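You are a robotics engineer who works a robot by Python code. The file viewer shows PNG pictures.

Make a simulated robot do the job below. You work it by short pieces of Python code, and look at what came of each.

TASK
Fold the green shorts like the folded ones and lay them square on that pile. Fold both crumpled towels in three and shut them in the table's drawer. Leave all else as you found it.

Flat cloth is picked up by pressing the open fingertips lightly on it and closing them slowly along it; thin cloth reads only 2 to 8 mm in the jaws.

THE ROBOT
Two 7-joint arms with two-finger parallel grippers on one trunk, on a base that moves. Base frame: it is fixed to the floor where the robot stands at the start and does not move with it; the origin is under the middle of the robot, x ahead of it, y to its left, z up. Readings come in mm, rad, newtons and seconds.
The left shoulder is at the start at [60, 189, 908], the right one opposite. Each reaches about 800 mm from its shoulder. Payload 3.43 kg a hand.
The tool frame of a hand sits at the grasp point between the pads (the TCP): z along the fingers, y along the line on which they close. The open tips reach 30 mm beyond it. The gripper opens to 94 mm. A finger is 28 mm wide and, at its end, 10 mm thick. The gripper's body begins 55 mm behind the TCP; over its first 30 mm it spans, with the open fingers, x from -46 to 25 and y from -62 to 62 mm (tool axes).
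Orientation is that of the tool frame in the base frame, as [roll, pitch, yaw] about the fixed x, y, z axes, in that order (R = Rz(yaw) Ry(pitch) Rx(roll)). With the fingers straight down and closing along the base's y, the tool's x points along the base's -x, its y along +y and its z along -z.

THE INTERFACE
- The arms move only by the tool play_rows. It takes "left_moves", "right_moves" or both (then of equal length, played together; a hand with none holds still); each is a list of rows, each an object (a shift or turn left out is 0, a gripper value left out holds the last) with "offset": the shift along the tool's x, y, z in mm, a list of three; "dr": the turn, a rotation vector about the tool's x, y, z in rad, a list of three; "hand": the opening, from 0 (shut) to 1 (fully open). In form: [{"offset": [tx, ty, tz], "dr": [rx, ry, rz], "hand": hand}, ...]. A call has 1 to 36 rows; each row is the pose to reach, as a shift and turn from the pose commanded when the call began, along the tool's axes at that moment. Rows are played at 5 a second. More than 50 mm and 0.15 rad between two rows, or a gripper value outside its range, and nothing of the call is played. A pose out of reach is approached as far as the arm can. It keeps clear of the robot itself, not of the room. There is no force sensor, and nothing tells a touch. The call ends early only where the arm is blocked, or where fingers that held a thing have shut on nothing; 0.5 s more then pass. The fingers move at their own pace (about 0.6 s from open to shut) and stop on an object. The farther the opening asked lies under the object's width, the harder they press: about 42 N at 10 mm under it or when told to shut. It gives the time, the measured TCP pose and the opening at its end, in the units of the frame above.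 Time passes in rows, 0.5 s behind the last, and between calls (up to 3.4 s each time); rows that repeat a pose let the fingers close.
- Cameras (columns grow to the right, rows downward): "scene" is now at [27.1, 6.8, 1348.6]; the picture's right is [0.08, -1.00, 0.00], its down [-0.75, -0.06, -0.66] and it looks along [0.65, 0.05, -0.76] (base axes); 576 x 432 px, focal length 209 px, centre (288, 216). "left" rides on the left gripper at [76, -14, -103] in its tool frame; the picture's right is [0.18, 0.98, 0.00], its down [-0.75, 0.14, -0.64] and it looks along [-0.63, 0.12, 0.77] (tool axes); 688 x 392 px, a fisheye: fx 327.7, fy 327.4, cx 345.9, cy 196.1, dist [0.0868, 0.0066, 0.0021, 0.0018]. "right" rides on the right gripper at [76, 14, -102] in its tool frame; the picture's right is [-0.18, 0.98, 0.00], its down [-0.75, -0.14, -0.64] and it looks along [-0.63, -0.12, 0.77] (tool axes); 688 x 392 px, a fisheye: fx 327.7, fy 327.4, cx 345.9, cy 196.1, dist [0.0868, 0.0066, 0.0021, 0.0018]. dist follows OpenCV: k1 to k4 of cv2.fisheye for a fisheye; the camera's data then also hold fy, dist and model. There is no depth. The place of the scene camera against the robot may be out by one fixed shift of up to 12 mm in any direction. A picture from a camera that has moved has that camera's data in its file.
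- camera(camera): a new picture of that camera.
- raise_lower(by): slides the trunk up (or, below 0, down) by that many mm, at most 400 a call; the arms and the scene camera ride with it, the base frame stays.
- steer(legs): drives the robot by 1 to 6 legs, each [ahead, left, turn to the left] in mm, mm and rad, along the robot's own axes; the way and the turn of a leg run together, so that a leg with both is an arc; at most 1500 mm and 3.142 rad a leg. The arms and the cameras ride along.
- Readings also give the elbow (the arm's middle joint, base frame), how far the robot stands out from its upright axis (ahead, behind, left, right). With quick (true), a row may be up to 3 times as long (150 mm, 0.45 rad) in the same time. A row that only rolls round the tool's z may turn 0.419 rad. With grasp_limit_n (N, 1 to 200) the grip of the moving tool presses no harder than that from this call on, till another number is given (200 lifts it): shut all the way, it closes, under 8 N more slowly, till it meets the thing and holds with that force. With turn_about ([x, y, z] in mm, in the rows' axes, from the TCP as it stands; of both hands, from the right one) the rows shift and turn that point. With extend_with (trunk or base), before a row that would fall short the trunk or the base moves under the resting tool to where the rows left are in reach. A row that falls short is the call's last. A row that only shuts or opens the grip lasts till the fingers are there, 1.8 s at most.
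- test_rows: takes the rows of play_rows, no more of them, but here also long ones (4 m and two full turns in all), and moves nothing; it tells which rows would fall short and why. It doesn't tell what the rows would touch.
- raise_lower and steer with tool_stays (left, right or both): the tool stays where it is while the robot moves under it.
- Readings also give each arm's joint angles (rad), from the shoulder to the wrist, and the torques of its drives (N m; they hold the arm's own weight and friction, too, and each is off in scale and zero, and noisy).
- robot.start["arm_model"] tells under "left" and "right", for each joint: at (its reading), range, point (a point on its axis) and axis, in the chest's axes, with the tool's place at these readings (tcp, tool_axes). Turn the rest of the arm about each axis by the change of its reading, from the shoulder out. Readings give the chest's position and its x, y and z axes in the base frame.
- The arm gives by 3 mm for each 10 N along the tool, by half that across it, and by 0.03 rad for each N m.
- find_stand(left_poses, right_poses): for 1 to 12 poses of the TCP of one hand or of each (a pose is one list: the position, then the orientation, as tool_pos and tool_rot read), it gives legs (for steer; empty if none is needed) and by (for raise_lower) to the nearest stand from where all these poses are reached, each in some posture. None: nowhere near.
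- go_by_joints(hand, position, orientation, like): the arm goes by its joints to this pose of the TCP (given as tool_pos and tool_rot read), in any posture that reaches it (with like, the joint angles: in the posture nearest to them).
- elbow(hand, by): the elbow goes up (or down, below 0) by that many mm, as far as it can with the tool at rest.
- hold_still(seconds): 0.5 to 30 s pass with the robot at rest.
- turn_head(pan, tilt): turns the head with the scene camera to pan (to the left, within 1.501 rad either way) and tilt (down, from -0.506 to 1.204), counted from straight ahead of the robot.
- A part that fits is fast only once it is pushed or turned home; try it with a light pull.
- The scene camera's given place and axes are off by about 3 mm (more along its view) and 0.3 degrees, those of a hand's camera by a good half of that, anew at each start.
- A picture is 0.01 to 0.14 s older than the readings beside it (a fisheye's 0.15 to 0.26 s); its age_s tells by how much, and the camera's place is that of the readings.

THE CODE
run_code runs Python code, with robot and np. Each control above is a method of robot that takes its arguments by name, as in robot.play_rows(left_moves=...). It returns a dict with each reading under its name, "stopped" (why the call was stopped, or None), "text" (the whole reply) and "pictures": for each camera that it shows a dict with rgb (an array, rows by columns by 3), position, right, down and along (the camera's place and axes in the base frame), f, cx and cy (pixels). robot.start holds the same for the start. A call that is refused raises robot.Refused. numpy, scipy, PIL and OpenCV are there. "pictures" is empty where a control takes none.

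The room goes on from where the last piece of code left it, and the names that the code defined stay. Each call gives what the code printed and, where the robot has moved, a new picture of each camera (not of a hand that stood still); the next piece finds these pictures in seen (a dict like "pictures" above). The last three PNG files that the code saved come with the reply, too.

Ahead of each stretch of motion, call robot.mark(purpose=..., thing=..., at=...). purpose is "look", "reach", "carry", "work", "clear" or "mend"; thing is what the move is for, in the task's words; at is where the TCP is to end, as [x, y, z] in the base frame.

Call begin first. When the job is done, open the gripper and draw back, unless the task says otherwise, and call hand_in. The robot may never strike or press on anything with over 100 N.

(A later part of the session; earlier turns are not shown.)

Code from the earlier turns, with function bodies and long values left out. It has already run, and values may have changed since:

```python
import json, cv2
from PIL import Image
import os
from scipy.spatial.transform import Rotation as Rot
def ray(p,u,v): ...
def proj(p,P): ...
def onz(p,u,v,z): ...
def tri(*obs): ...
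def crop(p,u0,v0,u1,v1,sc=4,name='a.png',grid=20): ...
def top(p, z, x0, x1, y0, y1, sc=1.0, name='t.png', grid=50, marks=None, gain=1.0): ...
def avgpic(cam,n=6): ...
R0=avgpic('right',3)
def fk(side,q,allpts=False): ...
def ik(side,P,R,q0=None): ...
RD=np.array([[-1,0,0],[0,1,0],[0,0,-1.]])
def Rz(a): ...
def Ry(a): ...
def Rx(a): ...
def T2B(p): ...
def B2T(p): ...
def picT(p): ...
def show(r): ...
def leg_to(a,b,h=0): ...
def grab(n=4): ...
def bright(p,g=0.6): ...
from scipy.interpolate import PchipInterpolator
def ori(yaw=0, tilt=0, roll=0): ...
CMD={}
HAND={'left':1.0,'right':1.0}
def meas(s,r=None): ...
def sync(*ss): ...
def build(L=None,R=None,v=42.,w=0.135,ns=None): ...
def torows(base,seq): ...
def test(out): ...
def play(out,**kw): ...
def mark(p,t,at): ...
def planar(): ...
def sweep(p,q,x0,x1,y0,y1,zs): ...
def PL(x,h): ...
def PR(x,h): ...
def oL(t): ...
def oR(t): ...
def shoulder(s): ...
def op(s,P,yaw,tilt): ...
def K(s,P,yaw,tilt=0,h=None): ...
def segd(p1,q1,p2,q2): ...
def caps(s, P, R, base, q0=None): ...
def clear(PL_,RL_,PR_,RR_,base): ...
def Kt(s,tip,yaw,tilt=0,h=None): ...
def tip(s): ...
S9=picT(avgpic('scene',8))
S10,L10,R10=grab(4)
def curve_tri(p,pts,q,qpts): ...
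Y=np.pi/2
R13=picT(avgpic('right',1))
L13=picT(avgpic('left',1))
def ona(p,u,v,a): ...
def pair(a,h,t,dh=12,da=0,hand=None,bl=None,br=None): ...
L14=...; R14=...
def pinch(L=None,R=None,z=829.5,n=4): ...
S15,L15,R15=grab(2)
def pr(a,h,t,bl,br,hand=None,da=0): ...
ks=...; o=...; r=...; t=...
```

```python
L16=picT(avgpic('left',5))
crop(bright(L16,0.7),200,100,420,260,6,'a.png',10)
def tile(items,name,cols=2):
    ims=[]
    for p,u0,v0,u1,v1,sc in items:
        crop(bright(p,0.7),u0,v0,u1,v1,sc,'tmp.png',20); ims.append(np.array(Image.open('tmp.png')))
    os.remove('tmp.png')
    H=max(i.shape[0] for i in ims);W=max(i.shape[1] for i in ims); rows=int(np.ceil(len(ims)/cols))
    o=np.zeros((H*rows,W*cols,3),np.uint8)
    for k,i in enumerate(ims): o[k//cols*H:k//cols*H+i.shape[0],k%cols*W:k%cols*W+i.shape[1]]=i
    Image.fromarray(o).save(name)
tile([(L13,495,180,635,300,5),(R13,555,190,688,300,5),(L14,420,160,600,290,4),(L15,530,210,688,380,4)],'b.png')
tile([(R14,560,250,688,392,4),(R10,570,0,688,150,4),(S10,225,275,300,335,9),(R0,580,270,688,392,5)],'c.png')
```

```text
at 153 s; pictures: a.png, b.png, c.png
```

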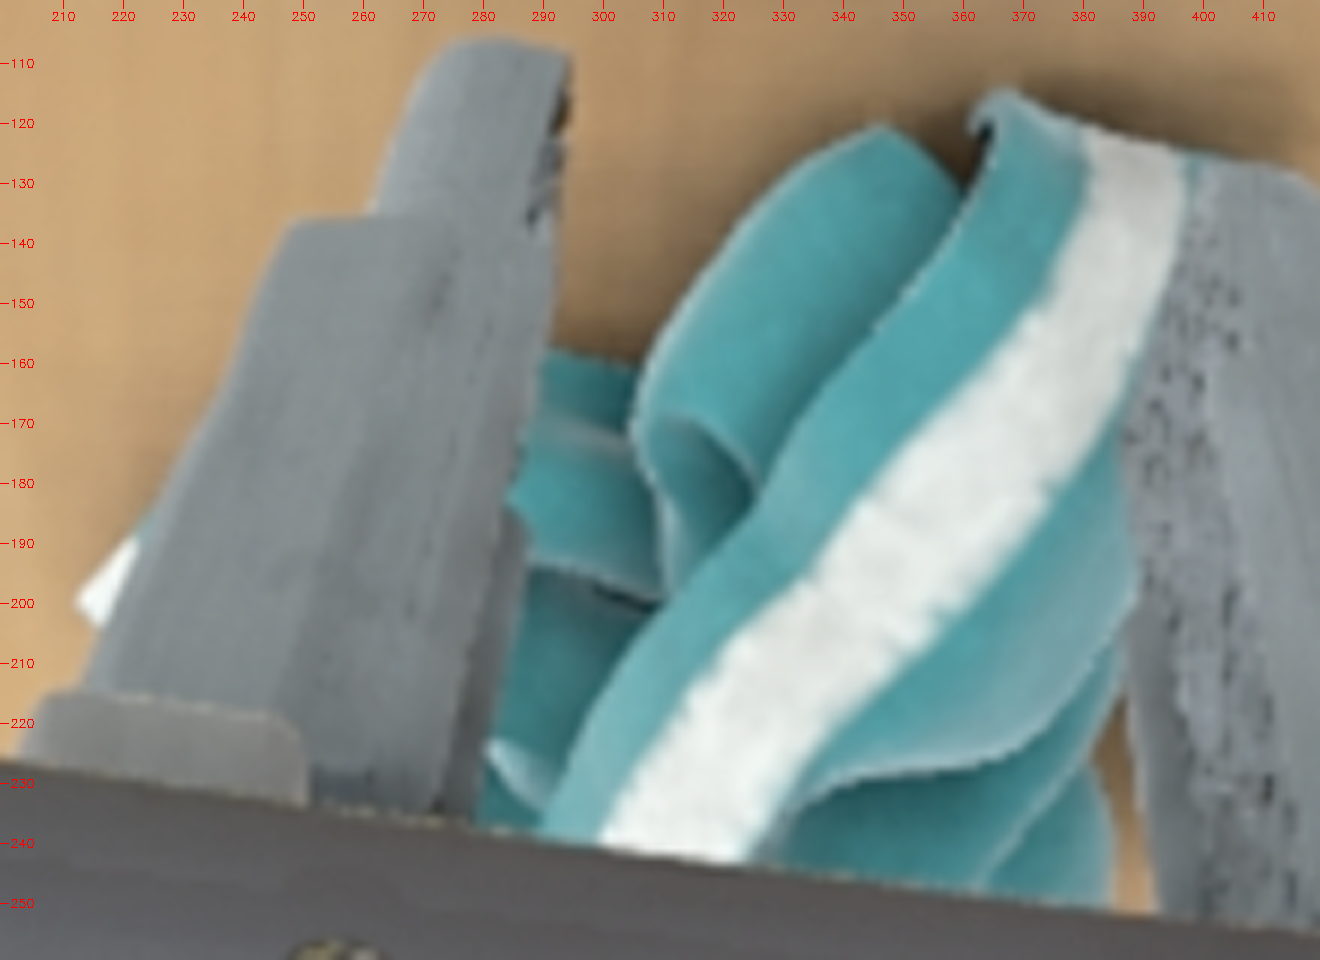

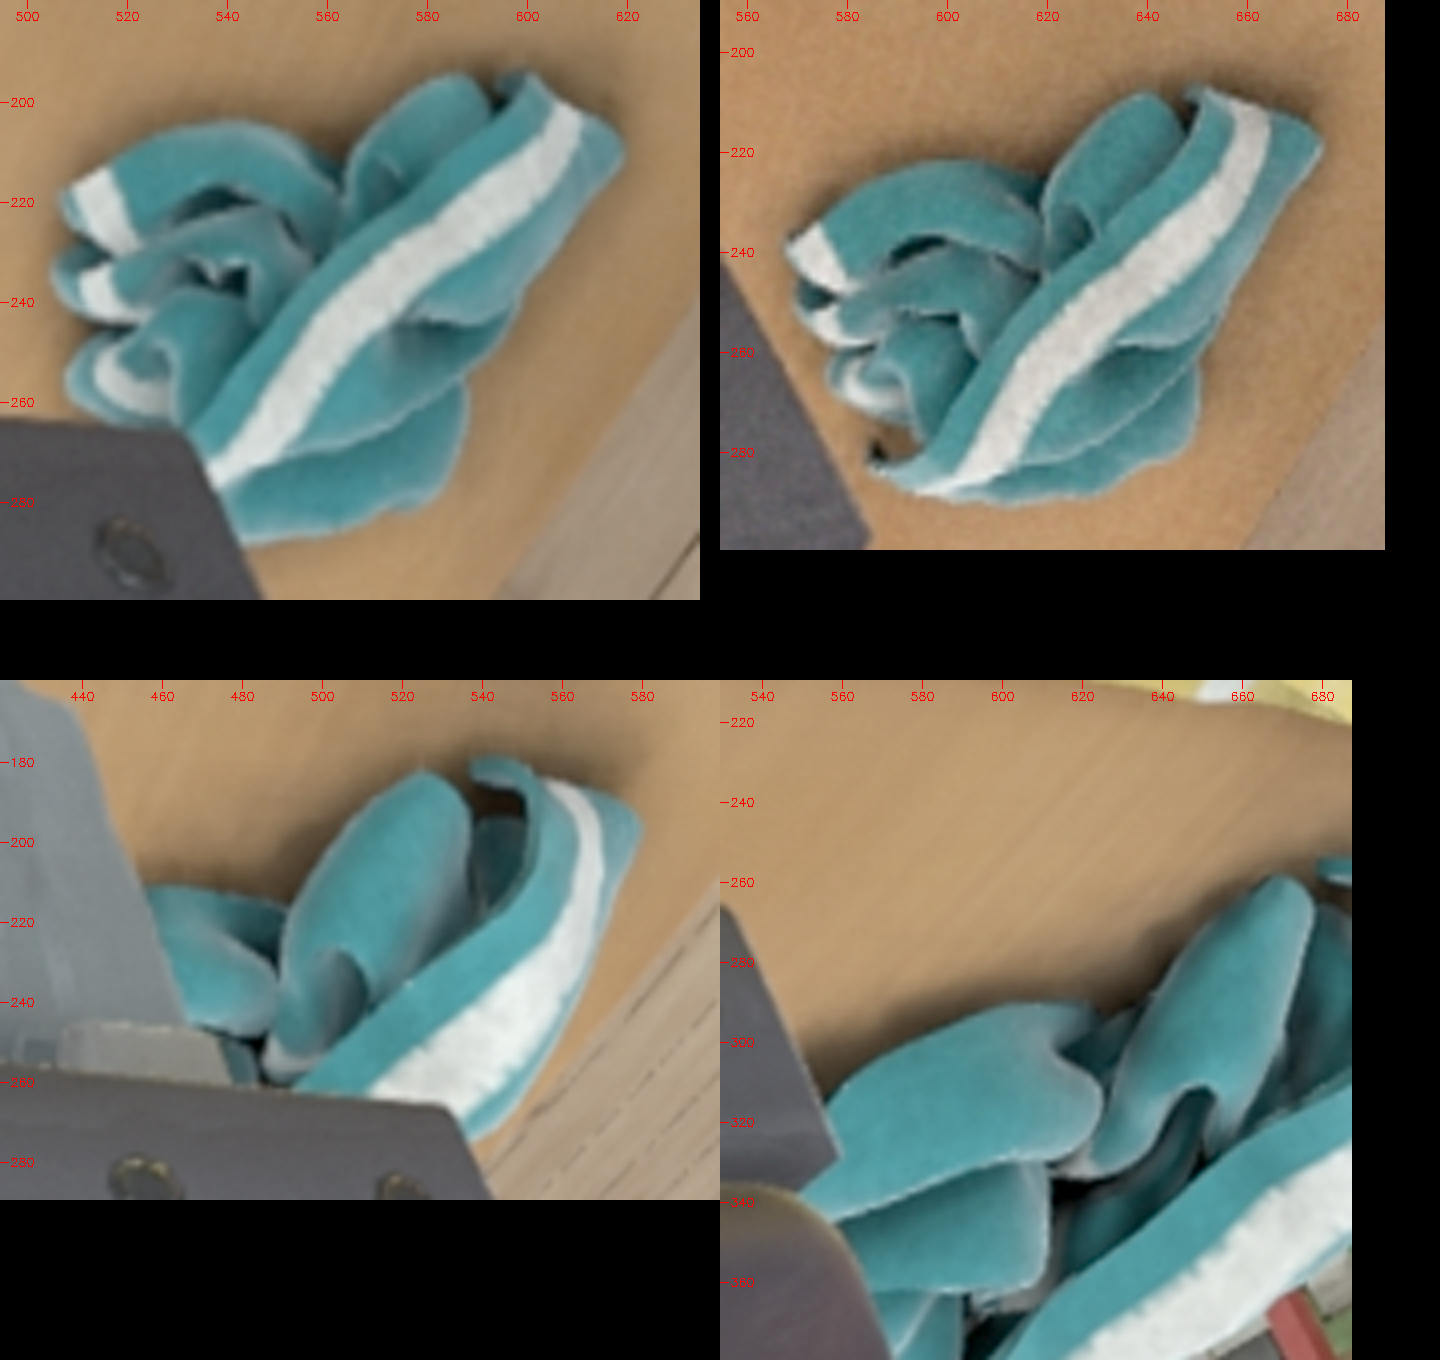

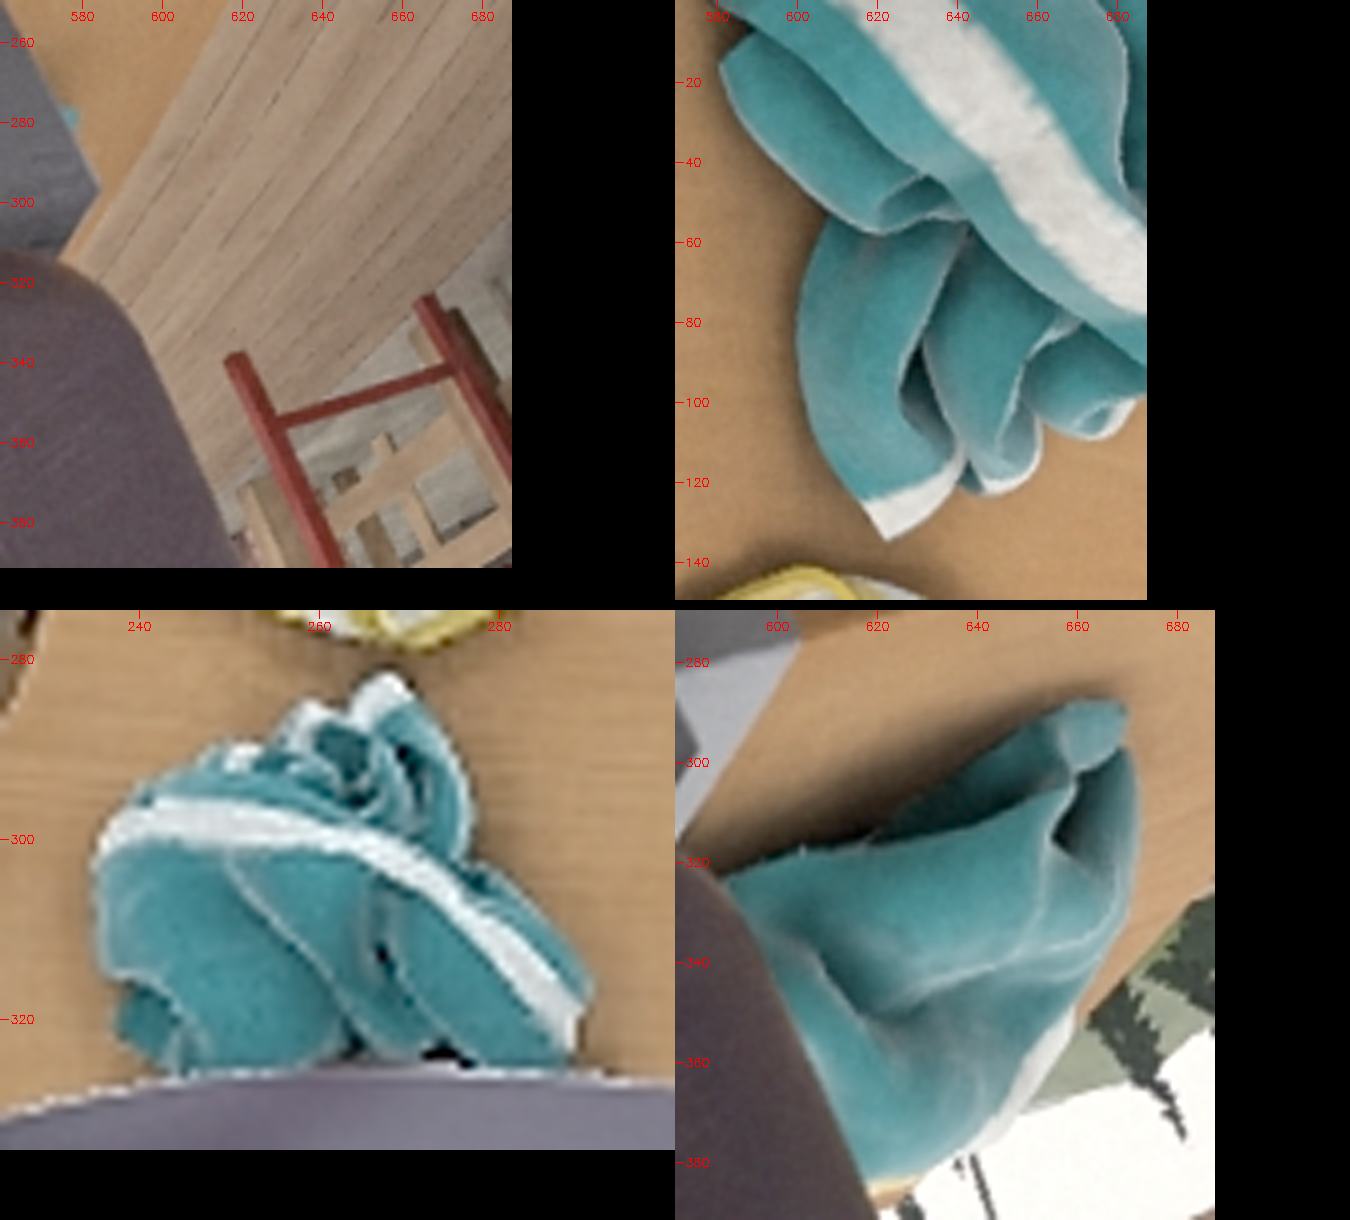

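```python
print('C tip',tri((L14,538,181),(L16,361,120),(L13,594,197),(R13,647,208)))
print('stripe end far',tri((L14,556,184),(L16,380,120),(L13,605,199),(R13,656,208)))
print('stripe end near',tri((L14,566,186),(L16,396,125),(L13,611,203),(R13,665,212)))
print('long-edge fold',tri((L14,580,195),(L13,619,211),(R13,675,219)))
e13=[(599,195),(597,203),(585,213),(565,228),(548,247),(533,266)]
curve_tri(L16,[(365,125),(358,138),(345,155),(327,180),(310,200),(292,235)],L13,e13)
print('D', onz(R13,585,280,805),onz(R13,585,280,830))
curve_tri(R13,[(585,282),(595,279),(605,263),(618,246)],S10,[(236,299),(240,295),(247,292),(258,293),(268,298),(277,303)])
curve_tri(R13,[(585,282),(595,279),(605,263),(618,246),(598,288)],S9,[(44,323),(50,316),(60,315),(72,318),(85,324),(100,333)])
tile([(L14,500,160,600,240,8),(L16,330,100,430,180,8),(L13,575,180,635,230,12),(R13,570,250,630,300,12)],'b.png')
```

```text
C tip (array([686. , -53.9, 795.6]), [2.4, 5.1, 2.1, 8.7])
stripe end far (array([670.2, -60.7, 803. ]), [3.7, 5.6, 0.6, 8.4])
stripe end near (array([653.5, -58.2, 801.6]), [2.1, 6.6, 1.5, 9.3])
long-edge fold (array([626.4, -50.3, 800.2]), [2.4, 5.7, 5.6])
(365, 125) [690. -61. 823.] 0.0
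(358, 138) [696. -59. 843.] 0.0
(345, 155) [707. -61. 873.] 0.0
(327, 180) [715. -35. 870.] 0.0
(310, 200) [725. -12. 868.] 0.0
(292, 235) [736.  43. 858.] 0.0
D [743.10787792 154.11450212 805.        ] [749.30374191 129.91310576 830.        ]
Traceback (most recent call last):
  File "code64", line 9, in <module>
    curve_tri(R13,[(585,282),(595,279),(605,263),(618,246)],S10,[(236,299),(240,295),(247,292),(258,293),(268,298),(277,303)])
    ~~~~~~~~~^^^^^^^^^^^^^^^^^^^^^^^^^^^^^^^^^^^^^^^^^^^^^^^^^^^^^^^^^^^^^^^^^^^^^^^^^^^^^^^^^^^^^^^^^^^^^^^^^^^^^^^^^^^^^^^^^
  File "code44", line 11, in curve_tri
    D=np.linalg.norm(U[:,None]-Q[None],axis=2).min(1); i=D.argmin(); print(uv,X[i].round(),round(D[i],1))
                                                         ~~~~~~~~^^
ValueError: attempt to get argmin of an empty sequence
at 153 s; pictures: none, as the robot has not moved
```

```python
mark('reach','teal towel',[700,-58,845])
B2=(490.6,-90.5,0,1277)
def Ko(tp,Q,h=None): return (np.array(tp,float)-30*Q[:,2],Q,h)
Lk=[Ko([770,40,940],ori(0.8,-0.15),0.4),Ko([800,178,900],ori(0.0,-0.45),0.36)]
Rk=[Ko([735,-230,940],ori(0.8,-0.15),0.4),Ko([730,-64,900],ori(0.0,-0.45),0.36)]
print([clear(a[0],a[1],b[0],b[1],B2) for a,b in zip(Lk,Rk)])
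o=build(L=Lk,R=Rk,v=32,w=0.125); t=test(o)
```

```text
[(124, np.float64(0.0), np.float64(0.0), array([-0.99, -0.04]), array([0.74, 0.05])), (100, np.float64(0.0), np.float64(0.0), array([-0.19,  0.55]), array([0.49, 0.59]))]
rows 14 left hand would fall short: row 9, 10, 11, 12, 13, 14 (row 9: joint 7 at its end (1 is at the shoulder); short by 21.0 mm and 0.122 rad; another posture of the arm reaches the last pose; with extend_with the robot looks for a place from which the rows are in reach)
at 153 s; pictures: scene
```

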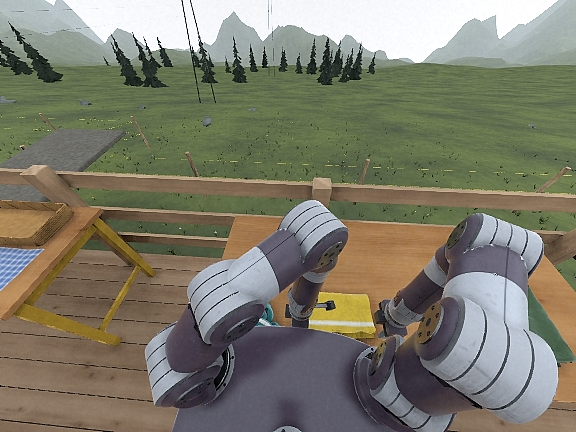

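```python
Lk=[Kt('left',[750,-30,940],1.1,-0.15,0.42),Kt('left',[785,90,925],0.5,-0.33,0.4),Ko([800,178,900],ori(0.0,-0.45),0.36)]
Rk=[Kt('right',[730,-290,940],1.1,-0.18,0.42),Kt('right',[735,-170,925],0.5,-0.35,0.4),Ko([730,-64,900],ori(0.0,-0.45),0.36)]
o=build(L=Lk,R=Rk,v=34,w=0.13); t=test(o)
if 'every row' in t['text']:
    r=play(o); S17,L17,R17=grab(2)
    crop(bright(L17,0.7),100,0,520,260,3,'a.png',10);crop(bright(R17,0.7),200,0,620,260,3,'b.png',10)
```

```text
rows 14 left hand would fall short: row 5, 6, 7, 8, 9, 10, 11, 12, 13, 14 (row 5: the arm can't take that pose from this posture; short by 18.0 mm and 0.087 rad; another posture of the arm reaches the last pose; with extend_with the robot looks for a place from which the rows are in reach)
right hand would fall short: row 9, 10, 11, 12, 13, 14 (row 9: joint 7 at its end (1 is at the shoulder); short by 22.0 mm and 0.105 rad; no clear posture reaches the last pose from here; it does with the base 0.0 mm ahead and 200.0 to the left; with extend_with the robot looks for a place from which the rows are in reach)
at 153 s; pictures: scene
```

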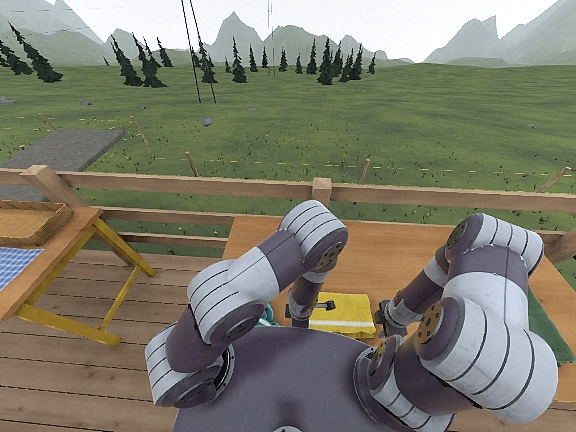

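```python
def azim(s,P):
    d=np.asarray(P,float)-shoulder(s); return np.arctan2(d[1],d[0])
def par(s,P,Q):
    tp=P+30*Q[:,2]; az=azim(s,tp); e=Rot.from_matrix(Rz(-az)@Q@RD.T).as_euler('YXZ')
    return np.r_[tp,e[2]+az,-e[0],e[1]]
def unpar(s,x):
    az=azim(s,x[:3]); Q=Rz(az)@Ry(-x[4])@Rx(x[5])@Rz(x[3]-az)@RD; return x[:3]-30*Q[:,2],Q
def build2(L=None,R=None,v=36.,w=0.125,ns=None):
    # keys: (tip,yaw,tilt,side,hand) or (P,Q,hand)
    K_={s:k for s,k in(('left',L),('right',R)) if k}; F={}
    for s,k in K_.items():
        x=np.r_[par(s,*CMD[s]),HAND[s]]; f=[x]
        for e in k:
            x=x.copy()
            if len(e)>1 and isinstance(e[1],np.ndarray):
                y=par(s,np.array(e[0],float),e[1]); y[3]+=2*np.pi*np.round((x[3]-y[3])/2/np.pi); x[:6]=y
                if len(e)>2 and e[2] is not None: x[6]=e[2]
            else:
                if e[0] is not None: x[:3]=e[0]
                for i,val in enumerate(e[1:]):
                    if val is not None: x[3+i]=val
            f.append(x)
        F[s]=np.array(f)
    nk=len(next(iter(F.values())))-1; n=[]
    for i in range(nk):
        m=1
        for s,f in F.items():
            a,b=unpar(s,f[i]),unpar(s,f[i+1])
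            m=max(m,np.linalg.norm(a[0]-b[0])/v,Rot.from_matrix(a[1].T@b[1]).magnitude()/w)
        m=int(np.ceil(m-1e-6)); n.append(max(m,ns[i]) if ns else m)
    for it in range(40):
        t=np.r_[0,np.cumsum(n)]; tt=np.arange(t[-1]+1); out={}; bad=None
        for s,f in F.items():
            X=PchipInterpolator(t,f[:,:6])(tt); H=np.interp(tt,t,f[:,6]); ps=[unpar(s,x) for x in X]
            for i in range(1,len(ps)):
                if np.linalg.norm(ps[i][0]-ps[i-1][0])>49.5 or Rot.from_matrix(ps[i][1].T@ps[i-1][1]).magnitude()>0.148: bad=int(np.searchsorted(t,i-1,side='right')-1)
            out[s]=[(ps[i][0],ps[i][1],H[i]) for i in range(1,len(ps))]
        if bad is None: break
        n[bad]+=1
    return out
def run(o,**kw):
    t=test(o)
    if 'every row' in t['text']: return play(o,**kw)
Lk=[([775,60,935],0.65,-0.3,0,0.4),Ko([800,178,900],ori(0.0,-0.45),0.36)]
Rk=[([735,-200,935],0.65,-0.3,0,0.4),Ko([730,-64,900],ori(0.0,-0.45),0.36)]
o=build2(L=Lk,R=Rk,w=0.13)
if run(o):
    S17,L17,R17=grab(2)
    crop(bright(L17,0.7),100,0,520,260,3,'a.png',10);crop(bright(R17,0.7),200,0,620,260,3,'b.png',10)
```

```text
rows 14 every row is in reach
left at [813.6 177.9 926. ] err [ 0.5 -0.1 -1. ] rerr [-0.005 -0.001  0.001] gap 35.0 tq [-0.46, -14.51, -6.98, 0.19, 0.24, 0.66, 0.01] q [0.223, 1.175, -0.058, 1.953, -0.185, 0.517, -0.038]
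right at [743.8 -63.5 926. ] err [ 0.7  0.5 -1. ] rerr [ 0.001 -0.005 -0.002] gap 34.6 tq [-0.04, -11.71, -6.29, -0.71, -0.02, 0.54, -0.1] q [-0.653, 1.058, 0.164, 1.854, 0.581, 0.497, 0.08]
t 157.6 rows 14 chest 1279.6
at 158 s; pictures: scene, right, left, a.png, b.png
```

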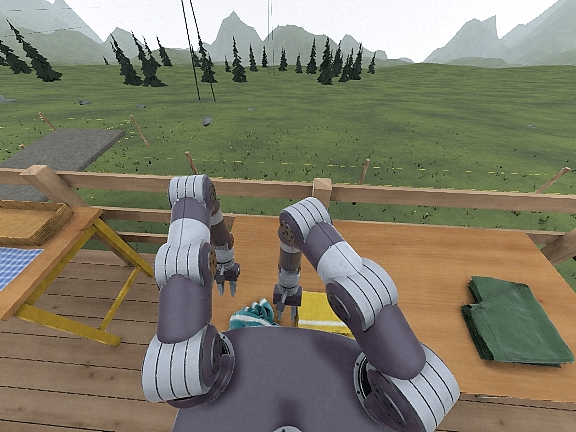

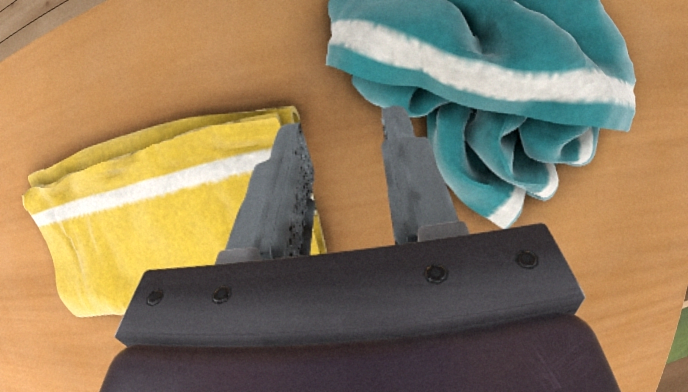

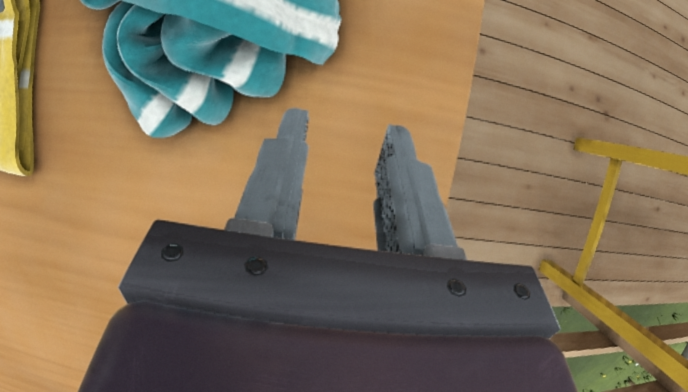

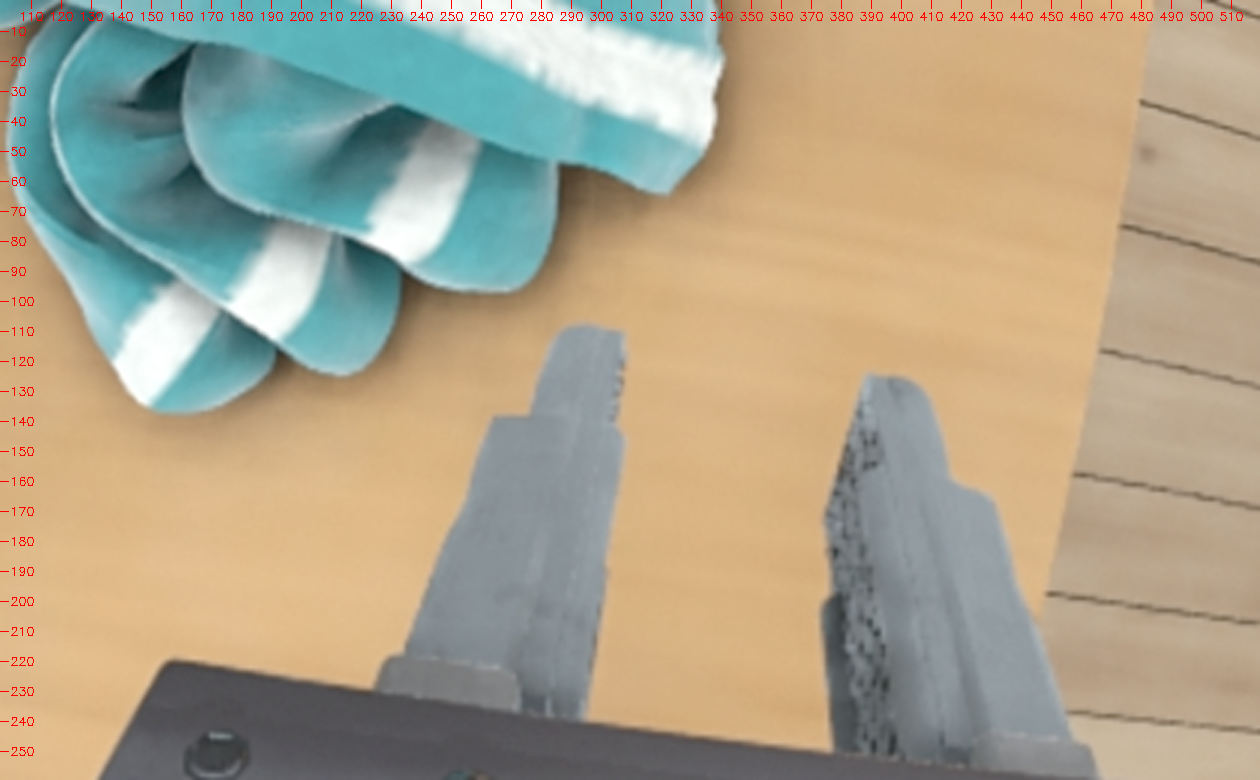

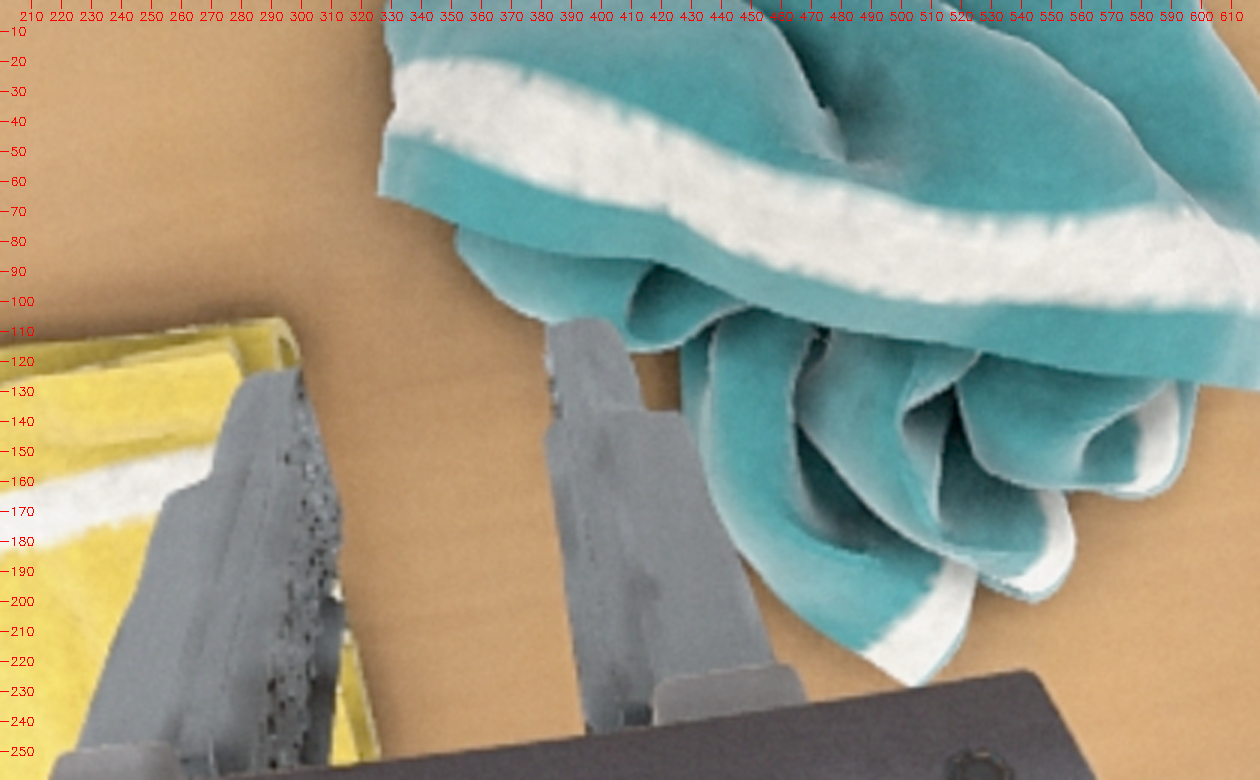

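```python
tile([(R17,560,40,660,170,7),(L17,260,0,360,110,7),(R17,310,0,430,130,7),(R13,570,250,630,300,12)],'a.png')
print('D',tri((L17,321,63),(R17,630,131)))
print('D stripe far',tri((L17,335,49),(R17,634,108)),'near',tri((L17,340,20),(R17,636,85)))
print('C',tri((R17,326,65),(L14,538,181)),tri((R17,326,65),(L16,361,120)),tri((R17,326,65),(L16,367,114)),tri((R17,326,65),(L14,547,179)))
print('C stripe far',tri((R17,329,45),(L16,380,120),(L14,556,184)),'near',tri((R17,331,22),(L16,396,125),(L14,566,186)))
eR=[(326,65),(350,74),(380,83),(420,87),(450,101),(480,110),(520,117),(560,123),(598,128),(630,131)]
print('edge L17');curve_tri(L17,[(305,57),(285,53),(260,45),(230,34),(180,15),(140,5)],R17,eR)
print('edge R17');curve_tri(R17,[(335,68),(350,74),(365,79),(380,83),(420,87),(450,101)],L16,[(362,120),(365,125),(358,138),(345,155),(327,180),(310,200),(292,235)])
print('bulge',tri((R17,352,80),(L16,347,120),(L14,525,182)))
```

```text
D (array([756.4, 158.2, 817.4]), [1.4, 1.4])
D stripe far (array([741.3, 167. , 811.6]), [1.3, 1.3]) near (array([722. , 166.6, 816. ]), [0.5, 0.5])
C (array([688.4, -66.6, 809.1]), [12.0, 12.0]) (array([690.9, -72.2, 839.4]), [5.9, 5.9]) (array([687.5, -73.3, 828.7]), [4.2, 4.2]) (array([685.5, -69.5, 811.1]), [7.5, 7.5])
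C stripe far (array([674.6, -65.3, 814.3]), [8.7, 3.4, 5.6]) near (array([658.1, -62.2, 811.2]), [8.6, 4.5, 4.4])
edge L17
(305, 57) [755. 148. 829.] 1.6
(285, 53) [753. 134. 827.] 0.2
(260, 45) [751. 117. 828.] 0.2
(230, 34) [747.  97. 832.] 0.1
(180, 15) [740.  66. 846.] 0.1
(140, 5) [730.  25. 827.] 2.1
edge R17
(335, 68) [687. -67. 836.] 6.3
(350, 74) [691. -59. 816.] 0.0
(365, 79) [698. -49. 837.] 0.1
(380, 83) [702. -40. 838.] 0.1
(420, 87) [708. -14. 826.] 0.0
(450, 101) [720.   2. 840.] 0.1
bulge (array([700.7, -53.9, 802.1]), [8.8, 3.2, 5.8])
at 158 s; pictures: a.png
```

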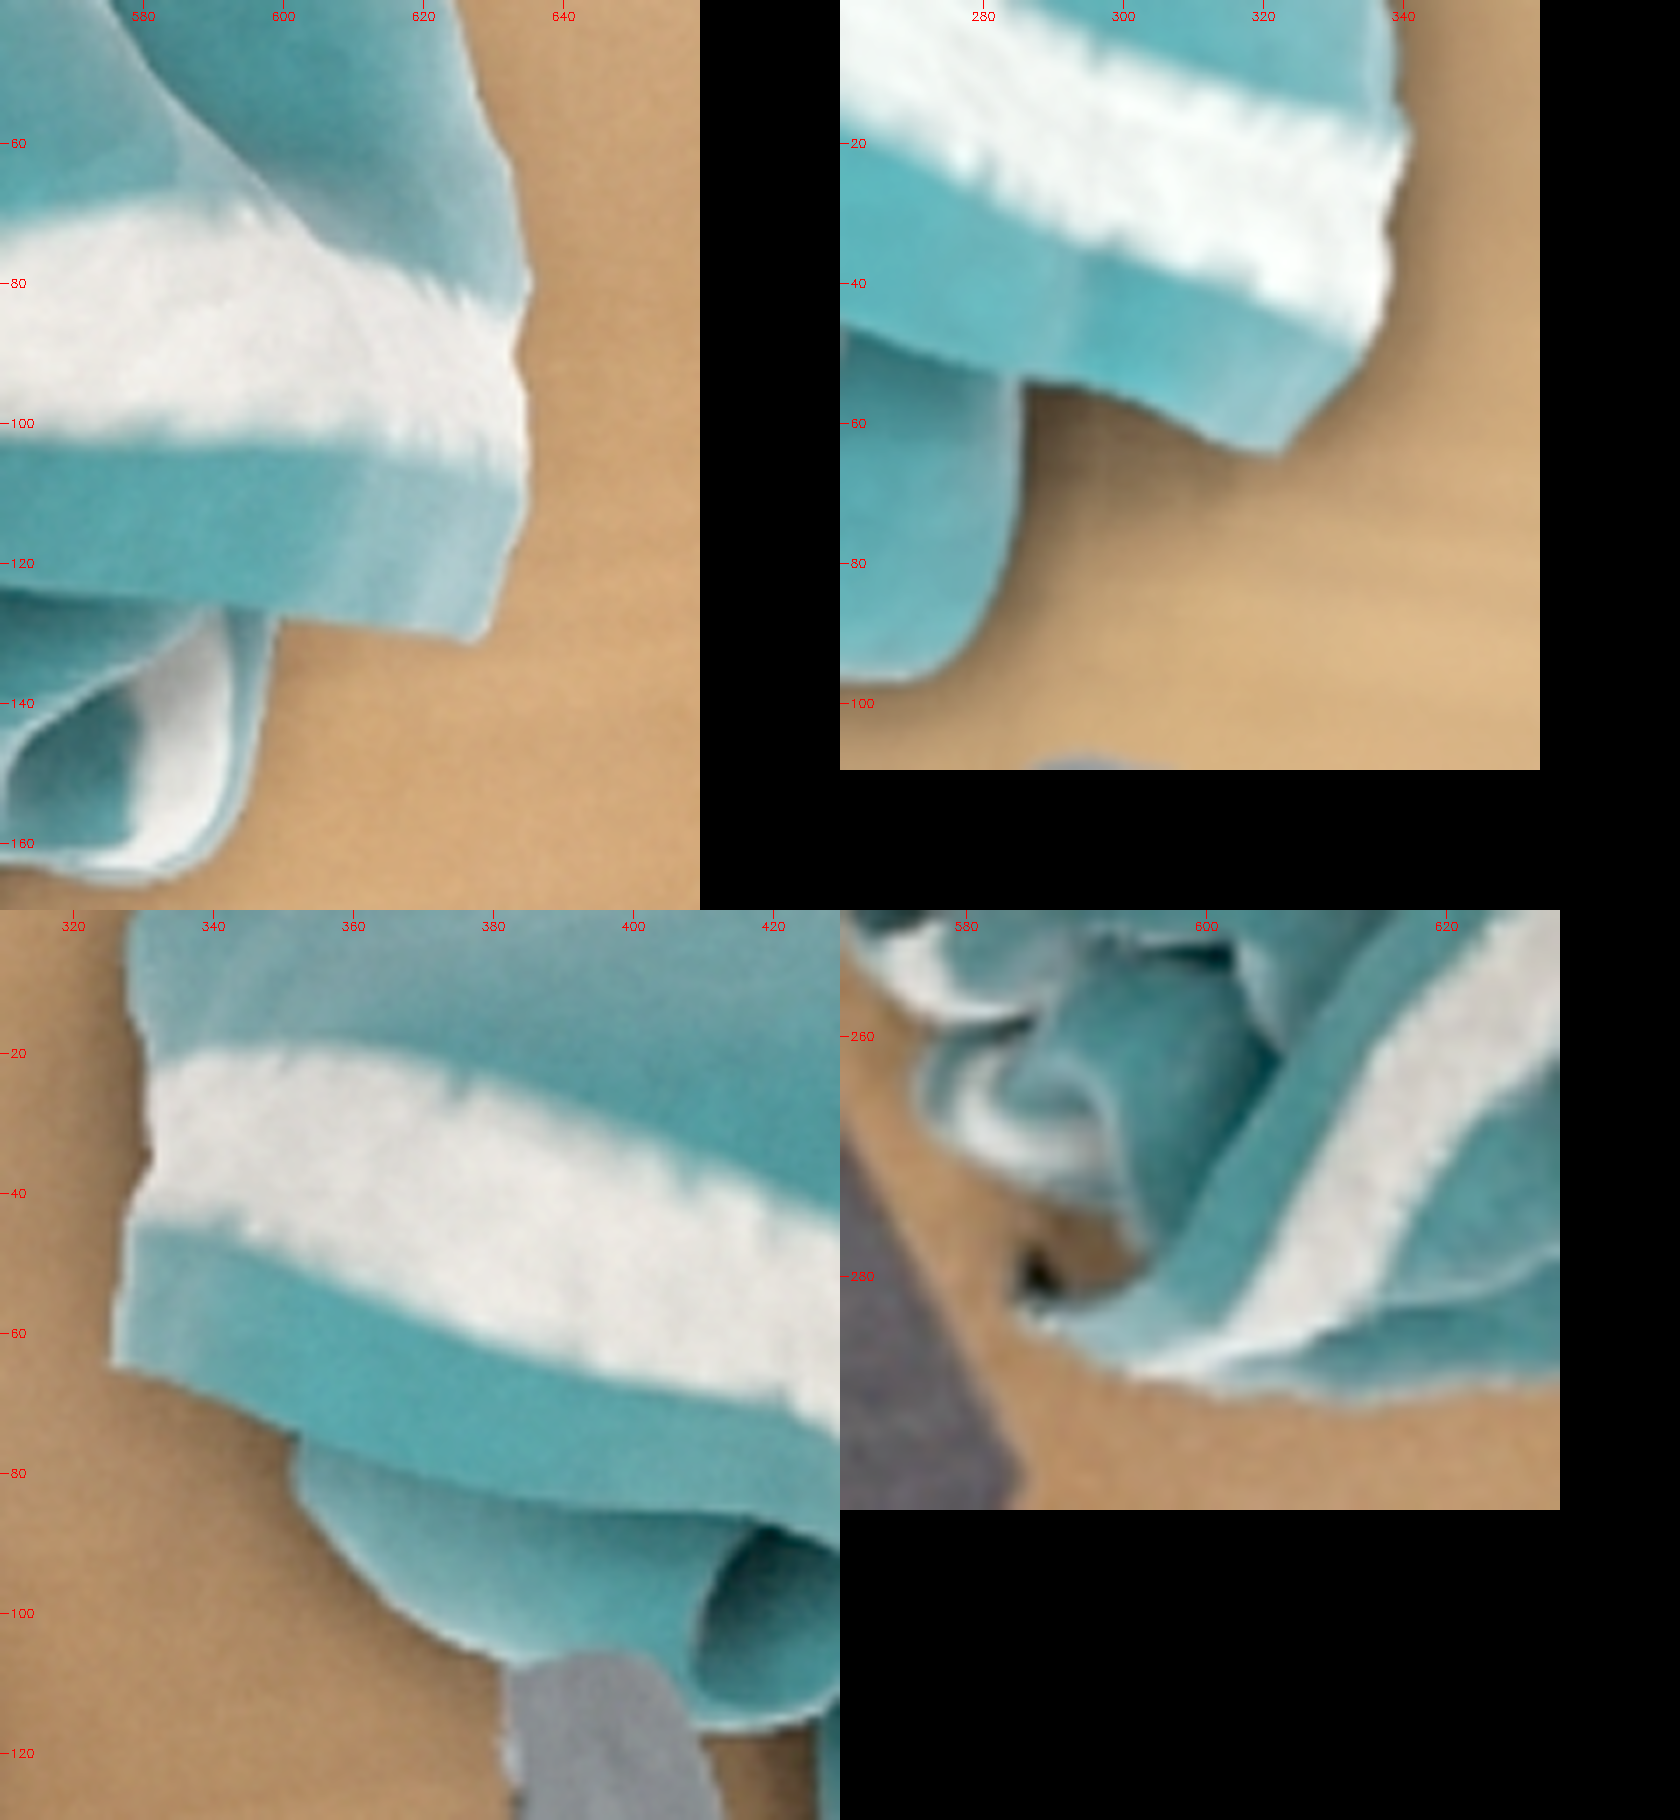

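```python
import glob
def loadpic(f):
    j=json.load(open(f)); return j
fs=sorted(glob.glob('pics/*_right.json')); print(loadpic(fs[-1]))
last=None
for f in fs:
    j=loadpic(f); p=B2T(j['position']).round()
    if last is None or np.abs(p-last).max()>5: print(f,p)
    last=p
```

```text
{'position': [716.8, 72.0, 1051.6], 'right': [0.0019, 0.997, -0.0782], 'down': [0.9667, 0.0182, 0.2553], 'along': [0.256, -0.0762, -0.9637], 'f': 327.7, 'cx': 345.9, 'cy': 196.1, 'fy': 327.4, 'dist': [0.0868, 0.0066, 0.0021, 0.0018], 'model': 'fisheye', 'age_s': 0.245}
pics/000_right.json [ 228. -149.  970.]
pics/017_right.json [ 652. -607. 1169.]
pics/056_right.json [ 607. -752.  993.]
pics/060_right.json [ 607. -752.  936.]
pics/080_right.json [ 608. -752. 1107.]
pics/093_right.json [ 645. -752. 1307.]
pics/105_right.json [ 988. -694.  946.]
pics/125_right.json [ 636. -495. 1039.]
pics/132_right.json [ 651. -481.  938.]
pics/157_right.json [ 651. -482. 1029.]
pics/167_right.json [ 639. -772. 1238.]
pics/183_right.json [  628. -1003.   980.]
pics/193_right.json [  602. -1008.  1117.]
pics/221_right.json [ 661. -288. 1117.]
pics/238_right.json [ 835. -314. 1053.]
pics/278_right.json [926. -88. 988.]
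pics/282_right.json [927. -86. 934.]
pics/290_right.json [ 893. -432. 1410.]
pics/305_right.json [ 640. -451. 1091.]
pics/316_right.json [ 885. -450. 1044.]
pics/326_right.json [ 993. -445.  973.]
pics/334_right.json [ 991. -444.  935.]
pics/346_right.json [ 699. -454. 1063.]
pics/364_right.json [ 719.  -48. 1052.]
at 158 s; pictures: none, as the robot has not moved
```

```python
def lp(n,cam):
    j=loadpic('pics/%03d_%s.json'%(n,cam)); j['rgb']=np.array(Image.open('pics/%03d_%s.png'%(n,cam)).convert('RGB')); return picT(j)
Ra,Rb,Rc=lp(278,'right'),lp(282,'right'),lp(238,'right')
tile([(Ra,530,140,670,290,5),(Rb,550,190,688,330,5),(Rc,490,185,590,265,7),(R17,310,0,450,130,5)],'a.png')
```

```text
at 158 s; pictures: a.png
```

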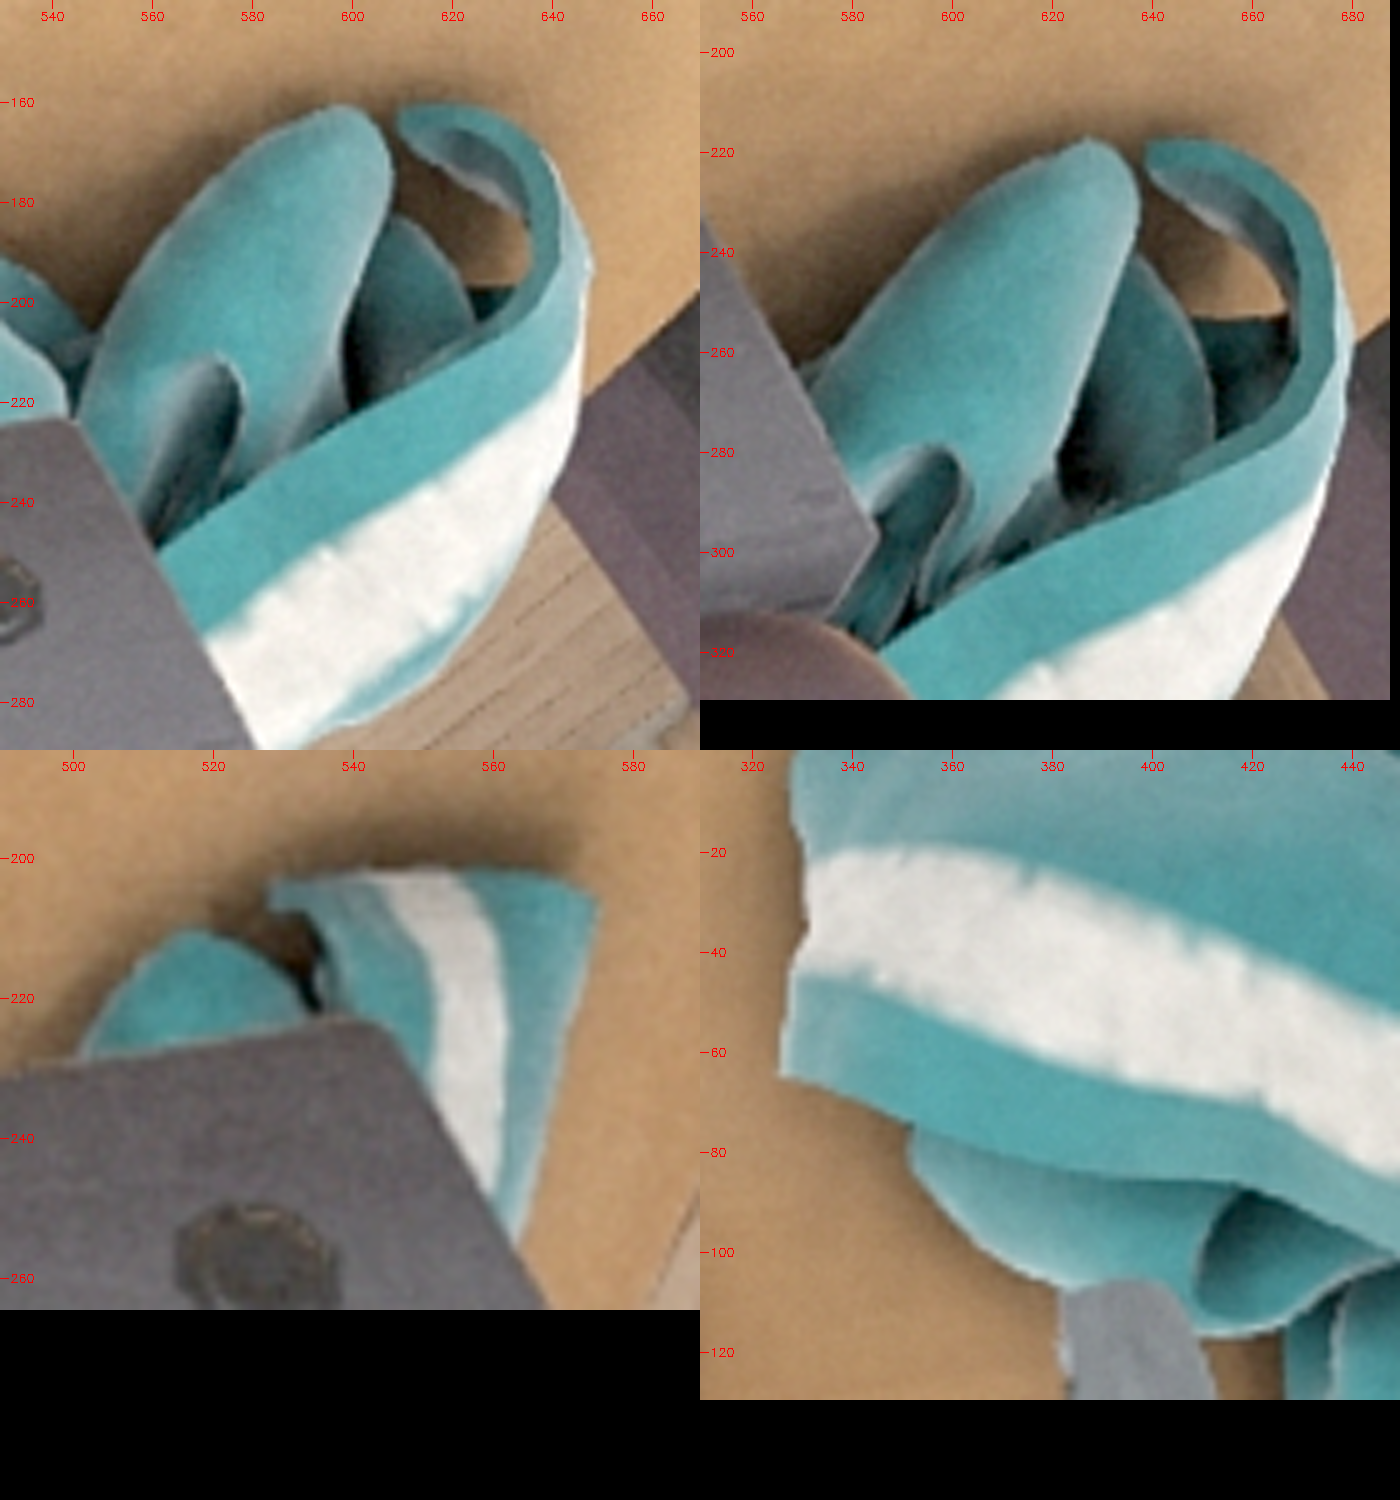

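```python
print('corner',tri((Ra,609,164),(Rb,639,221),(Rc,528,206)))
eRa=[(609,164),(622,162),(633,169),(639,180),(639,192),(633,203),(620,211),(600,222),(580,235),(562,249)]
eRb=[(639,221),(652,220),(665,229),(672,243),(673,258),(667,274),(652,282),(630,293),(605,305),(587,319)]
eRc=[(528,206),(534,209),(537,215),(538,223)]
print('vs Ra');curve_tri(R17,[(327,65),(335,68),(350,74),(365,79),(380,83),(420,87)],Ra,eRa)
print('vs Rb');curve_tri(R17,[(327,65),(335,68),(350,74),(365,79),(380,83),(420,87)],Rb,eRb)
print('Ra on plane')
for uv in eRa: 
    o,d=ray(Ra,*uv); n=np.array([0.94,-0.34,0]); t=(np.array([690,-68,0])-o)@n/(d@n); print(uv,(o+t*d).round())
print('bulge tip',tri((Ra,598,161),(Rb,628,218),(Rc,517,210),(R17,352,82)))
print('inner fold',tri((Ra,610,183),(Rb,638,242)))
```

```text
corner (array([681.1, -59.6, 802.1]), [1.7, 0.6, 2.1])
vs Ra
(327, 65) [682. -73. 822.] 2.5
(335, 68) [684. -69. 811.] 0.1
(350, 74) [695. -58. 849.] 0.2
(365, 79) [699. -49. 851.] 0.2
(380, 83) [703. -41. 850.] 0.1
(420, 87) [709. -17. 848.] 0.1
vs Rb
(327, 65) [682. -74. 820.] 5.7
(335, 68) [687. -67. 834.] 0.0
(350, 74) [694. -58. 848.] 0.2
(365, 79) [699. -49. 851.] 0.3
(380, 83) [703. -41. 850.] 0.3
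(420, 87) [709. -17. 848.] 0.2
Ra on plane
(609, 164) [692. -62. 809.]
(622, 162) [689. -70. 815.]
(633, 169) [689. -72. 826.]
(639, 180) [689. -70. 837.]
(639, 192) [691. -64. 845.]
(633, 203) [694. -56. 850.]
(620, 211) [698. -46. 849.]
(600, 222) [703. -31. 848.]
(580, 235) [709. -15. 848.]
(562, 249) [715.   1. 850.]
bulge tip (array([695.1, -57.5, 802.9]), [1.4, 1.6, 2.7, 1.8])
inner fold (array([678.6, -50. , 812.3]), [0.6, 0.6])
at 158 s; pictures: none, as the robot has not moved
```

```python
QC=Rz(np.radians(-18))@ori(0,-0.78)@Rz(0.28); dC=QC[:,2]
m_=np.array([-0.95,0.31,0]); EC=np.array([689,-69,834.])
TC=EC+dC*(19/(dC@m_))
print(QC.round(2),TC.round(1))
yD=np.radians(-97)
Lk=[([765,165,895],-0.8,-0.2,0,0.42),([742,151,865],yD,0,0,0.45)]
a=Ko(TC-dC*75+[0,0,8],QC,0.3); b=Ko(TC-dC*45,QC,0.26)
Rk=[a,b]
print(clear(*unpar('left',np.r_[742,151,865,yD,0,0]),b[0],b[1],B2))
o=build2(L=Lk,R=Rk,w=0.13)
if run(o):
    S18,L18,R18=grab(2)
    crop(bright(R18,0.7),200,0,520,260,4,'b.png',10);top(bright(L18,0.7),815,660,840,60,240,5,'a.png',20)
```

```text
[[-0.56  0.48 -0.67]
 [ 0.47  0.85  0.22]
 [ 0.68 -0.19 -0.71]] [670.9 -63.1 814.8]
(141, np.float64(0.0), np.float64(0.0), array([ 0.  , -0.52]), array([0.79, 0.77]))
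rows 15 every row is in reach
left at [742.8 151.3 894.1] err [ 0.8  0.3 -0.9] rerr [-0.005  0.002  0.   ] gap 40.9 tq [-0.74, -11.7, -4.56, 2.58, 0.26, 0.11, 0.12] q [0.269, 1.045, 0.351, 2.258, -0.007, -0.51, -1.951]
right at [721.5 -78.7 867.3] err [ 0.4  0.7 -0.8] rerr [-0.002 -0.004 -0.002] gap 25.5 tq [-0.1, -12.19, -5.81, -0.21, -0.14, 0.94, -0.07] q [-0.468, 1.349, 0.185, 1.632, 0.799, 0.757, 0.253]
t 161.4 rows 15 chest 1279.6
at 162 s; pictures: scene, right, left, b.png, a.png
```

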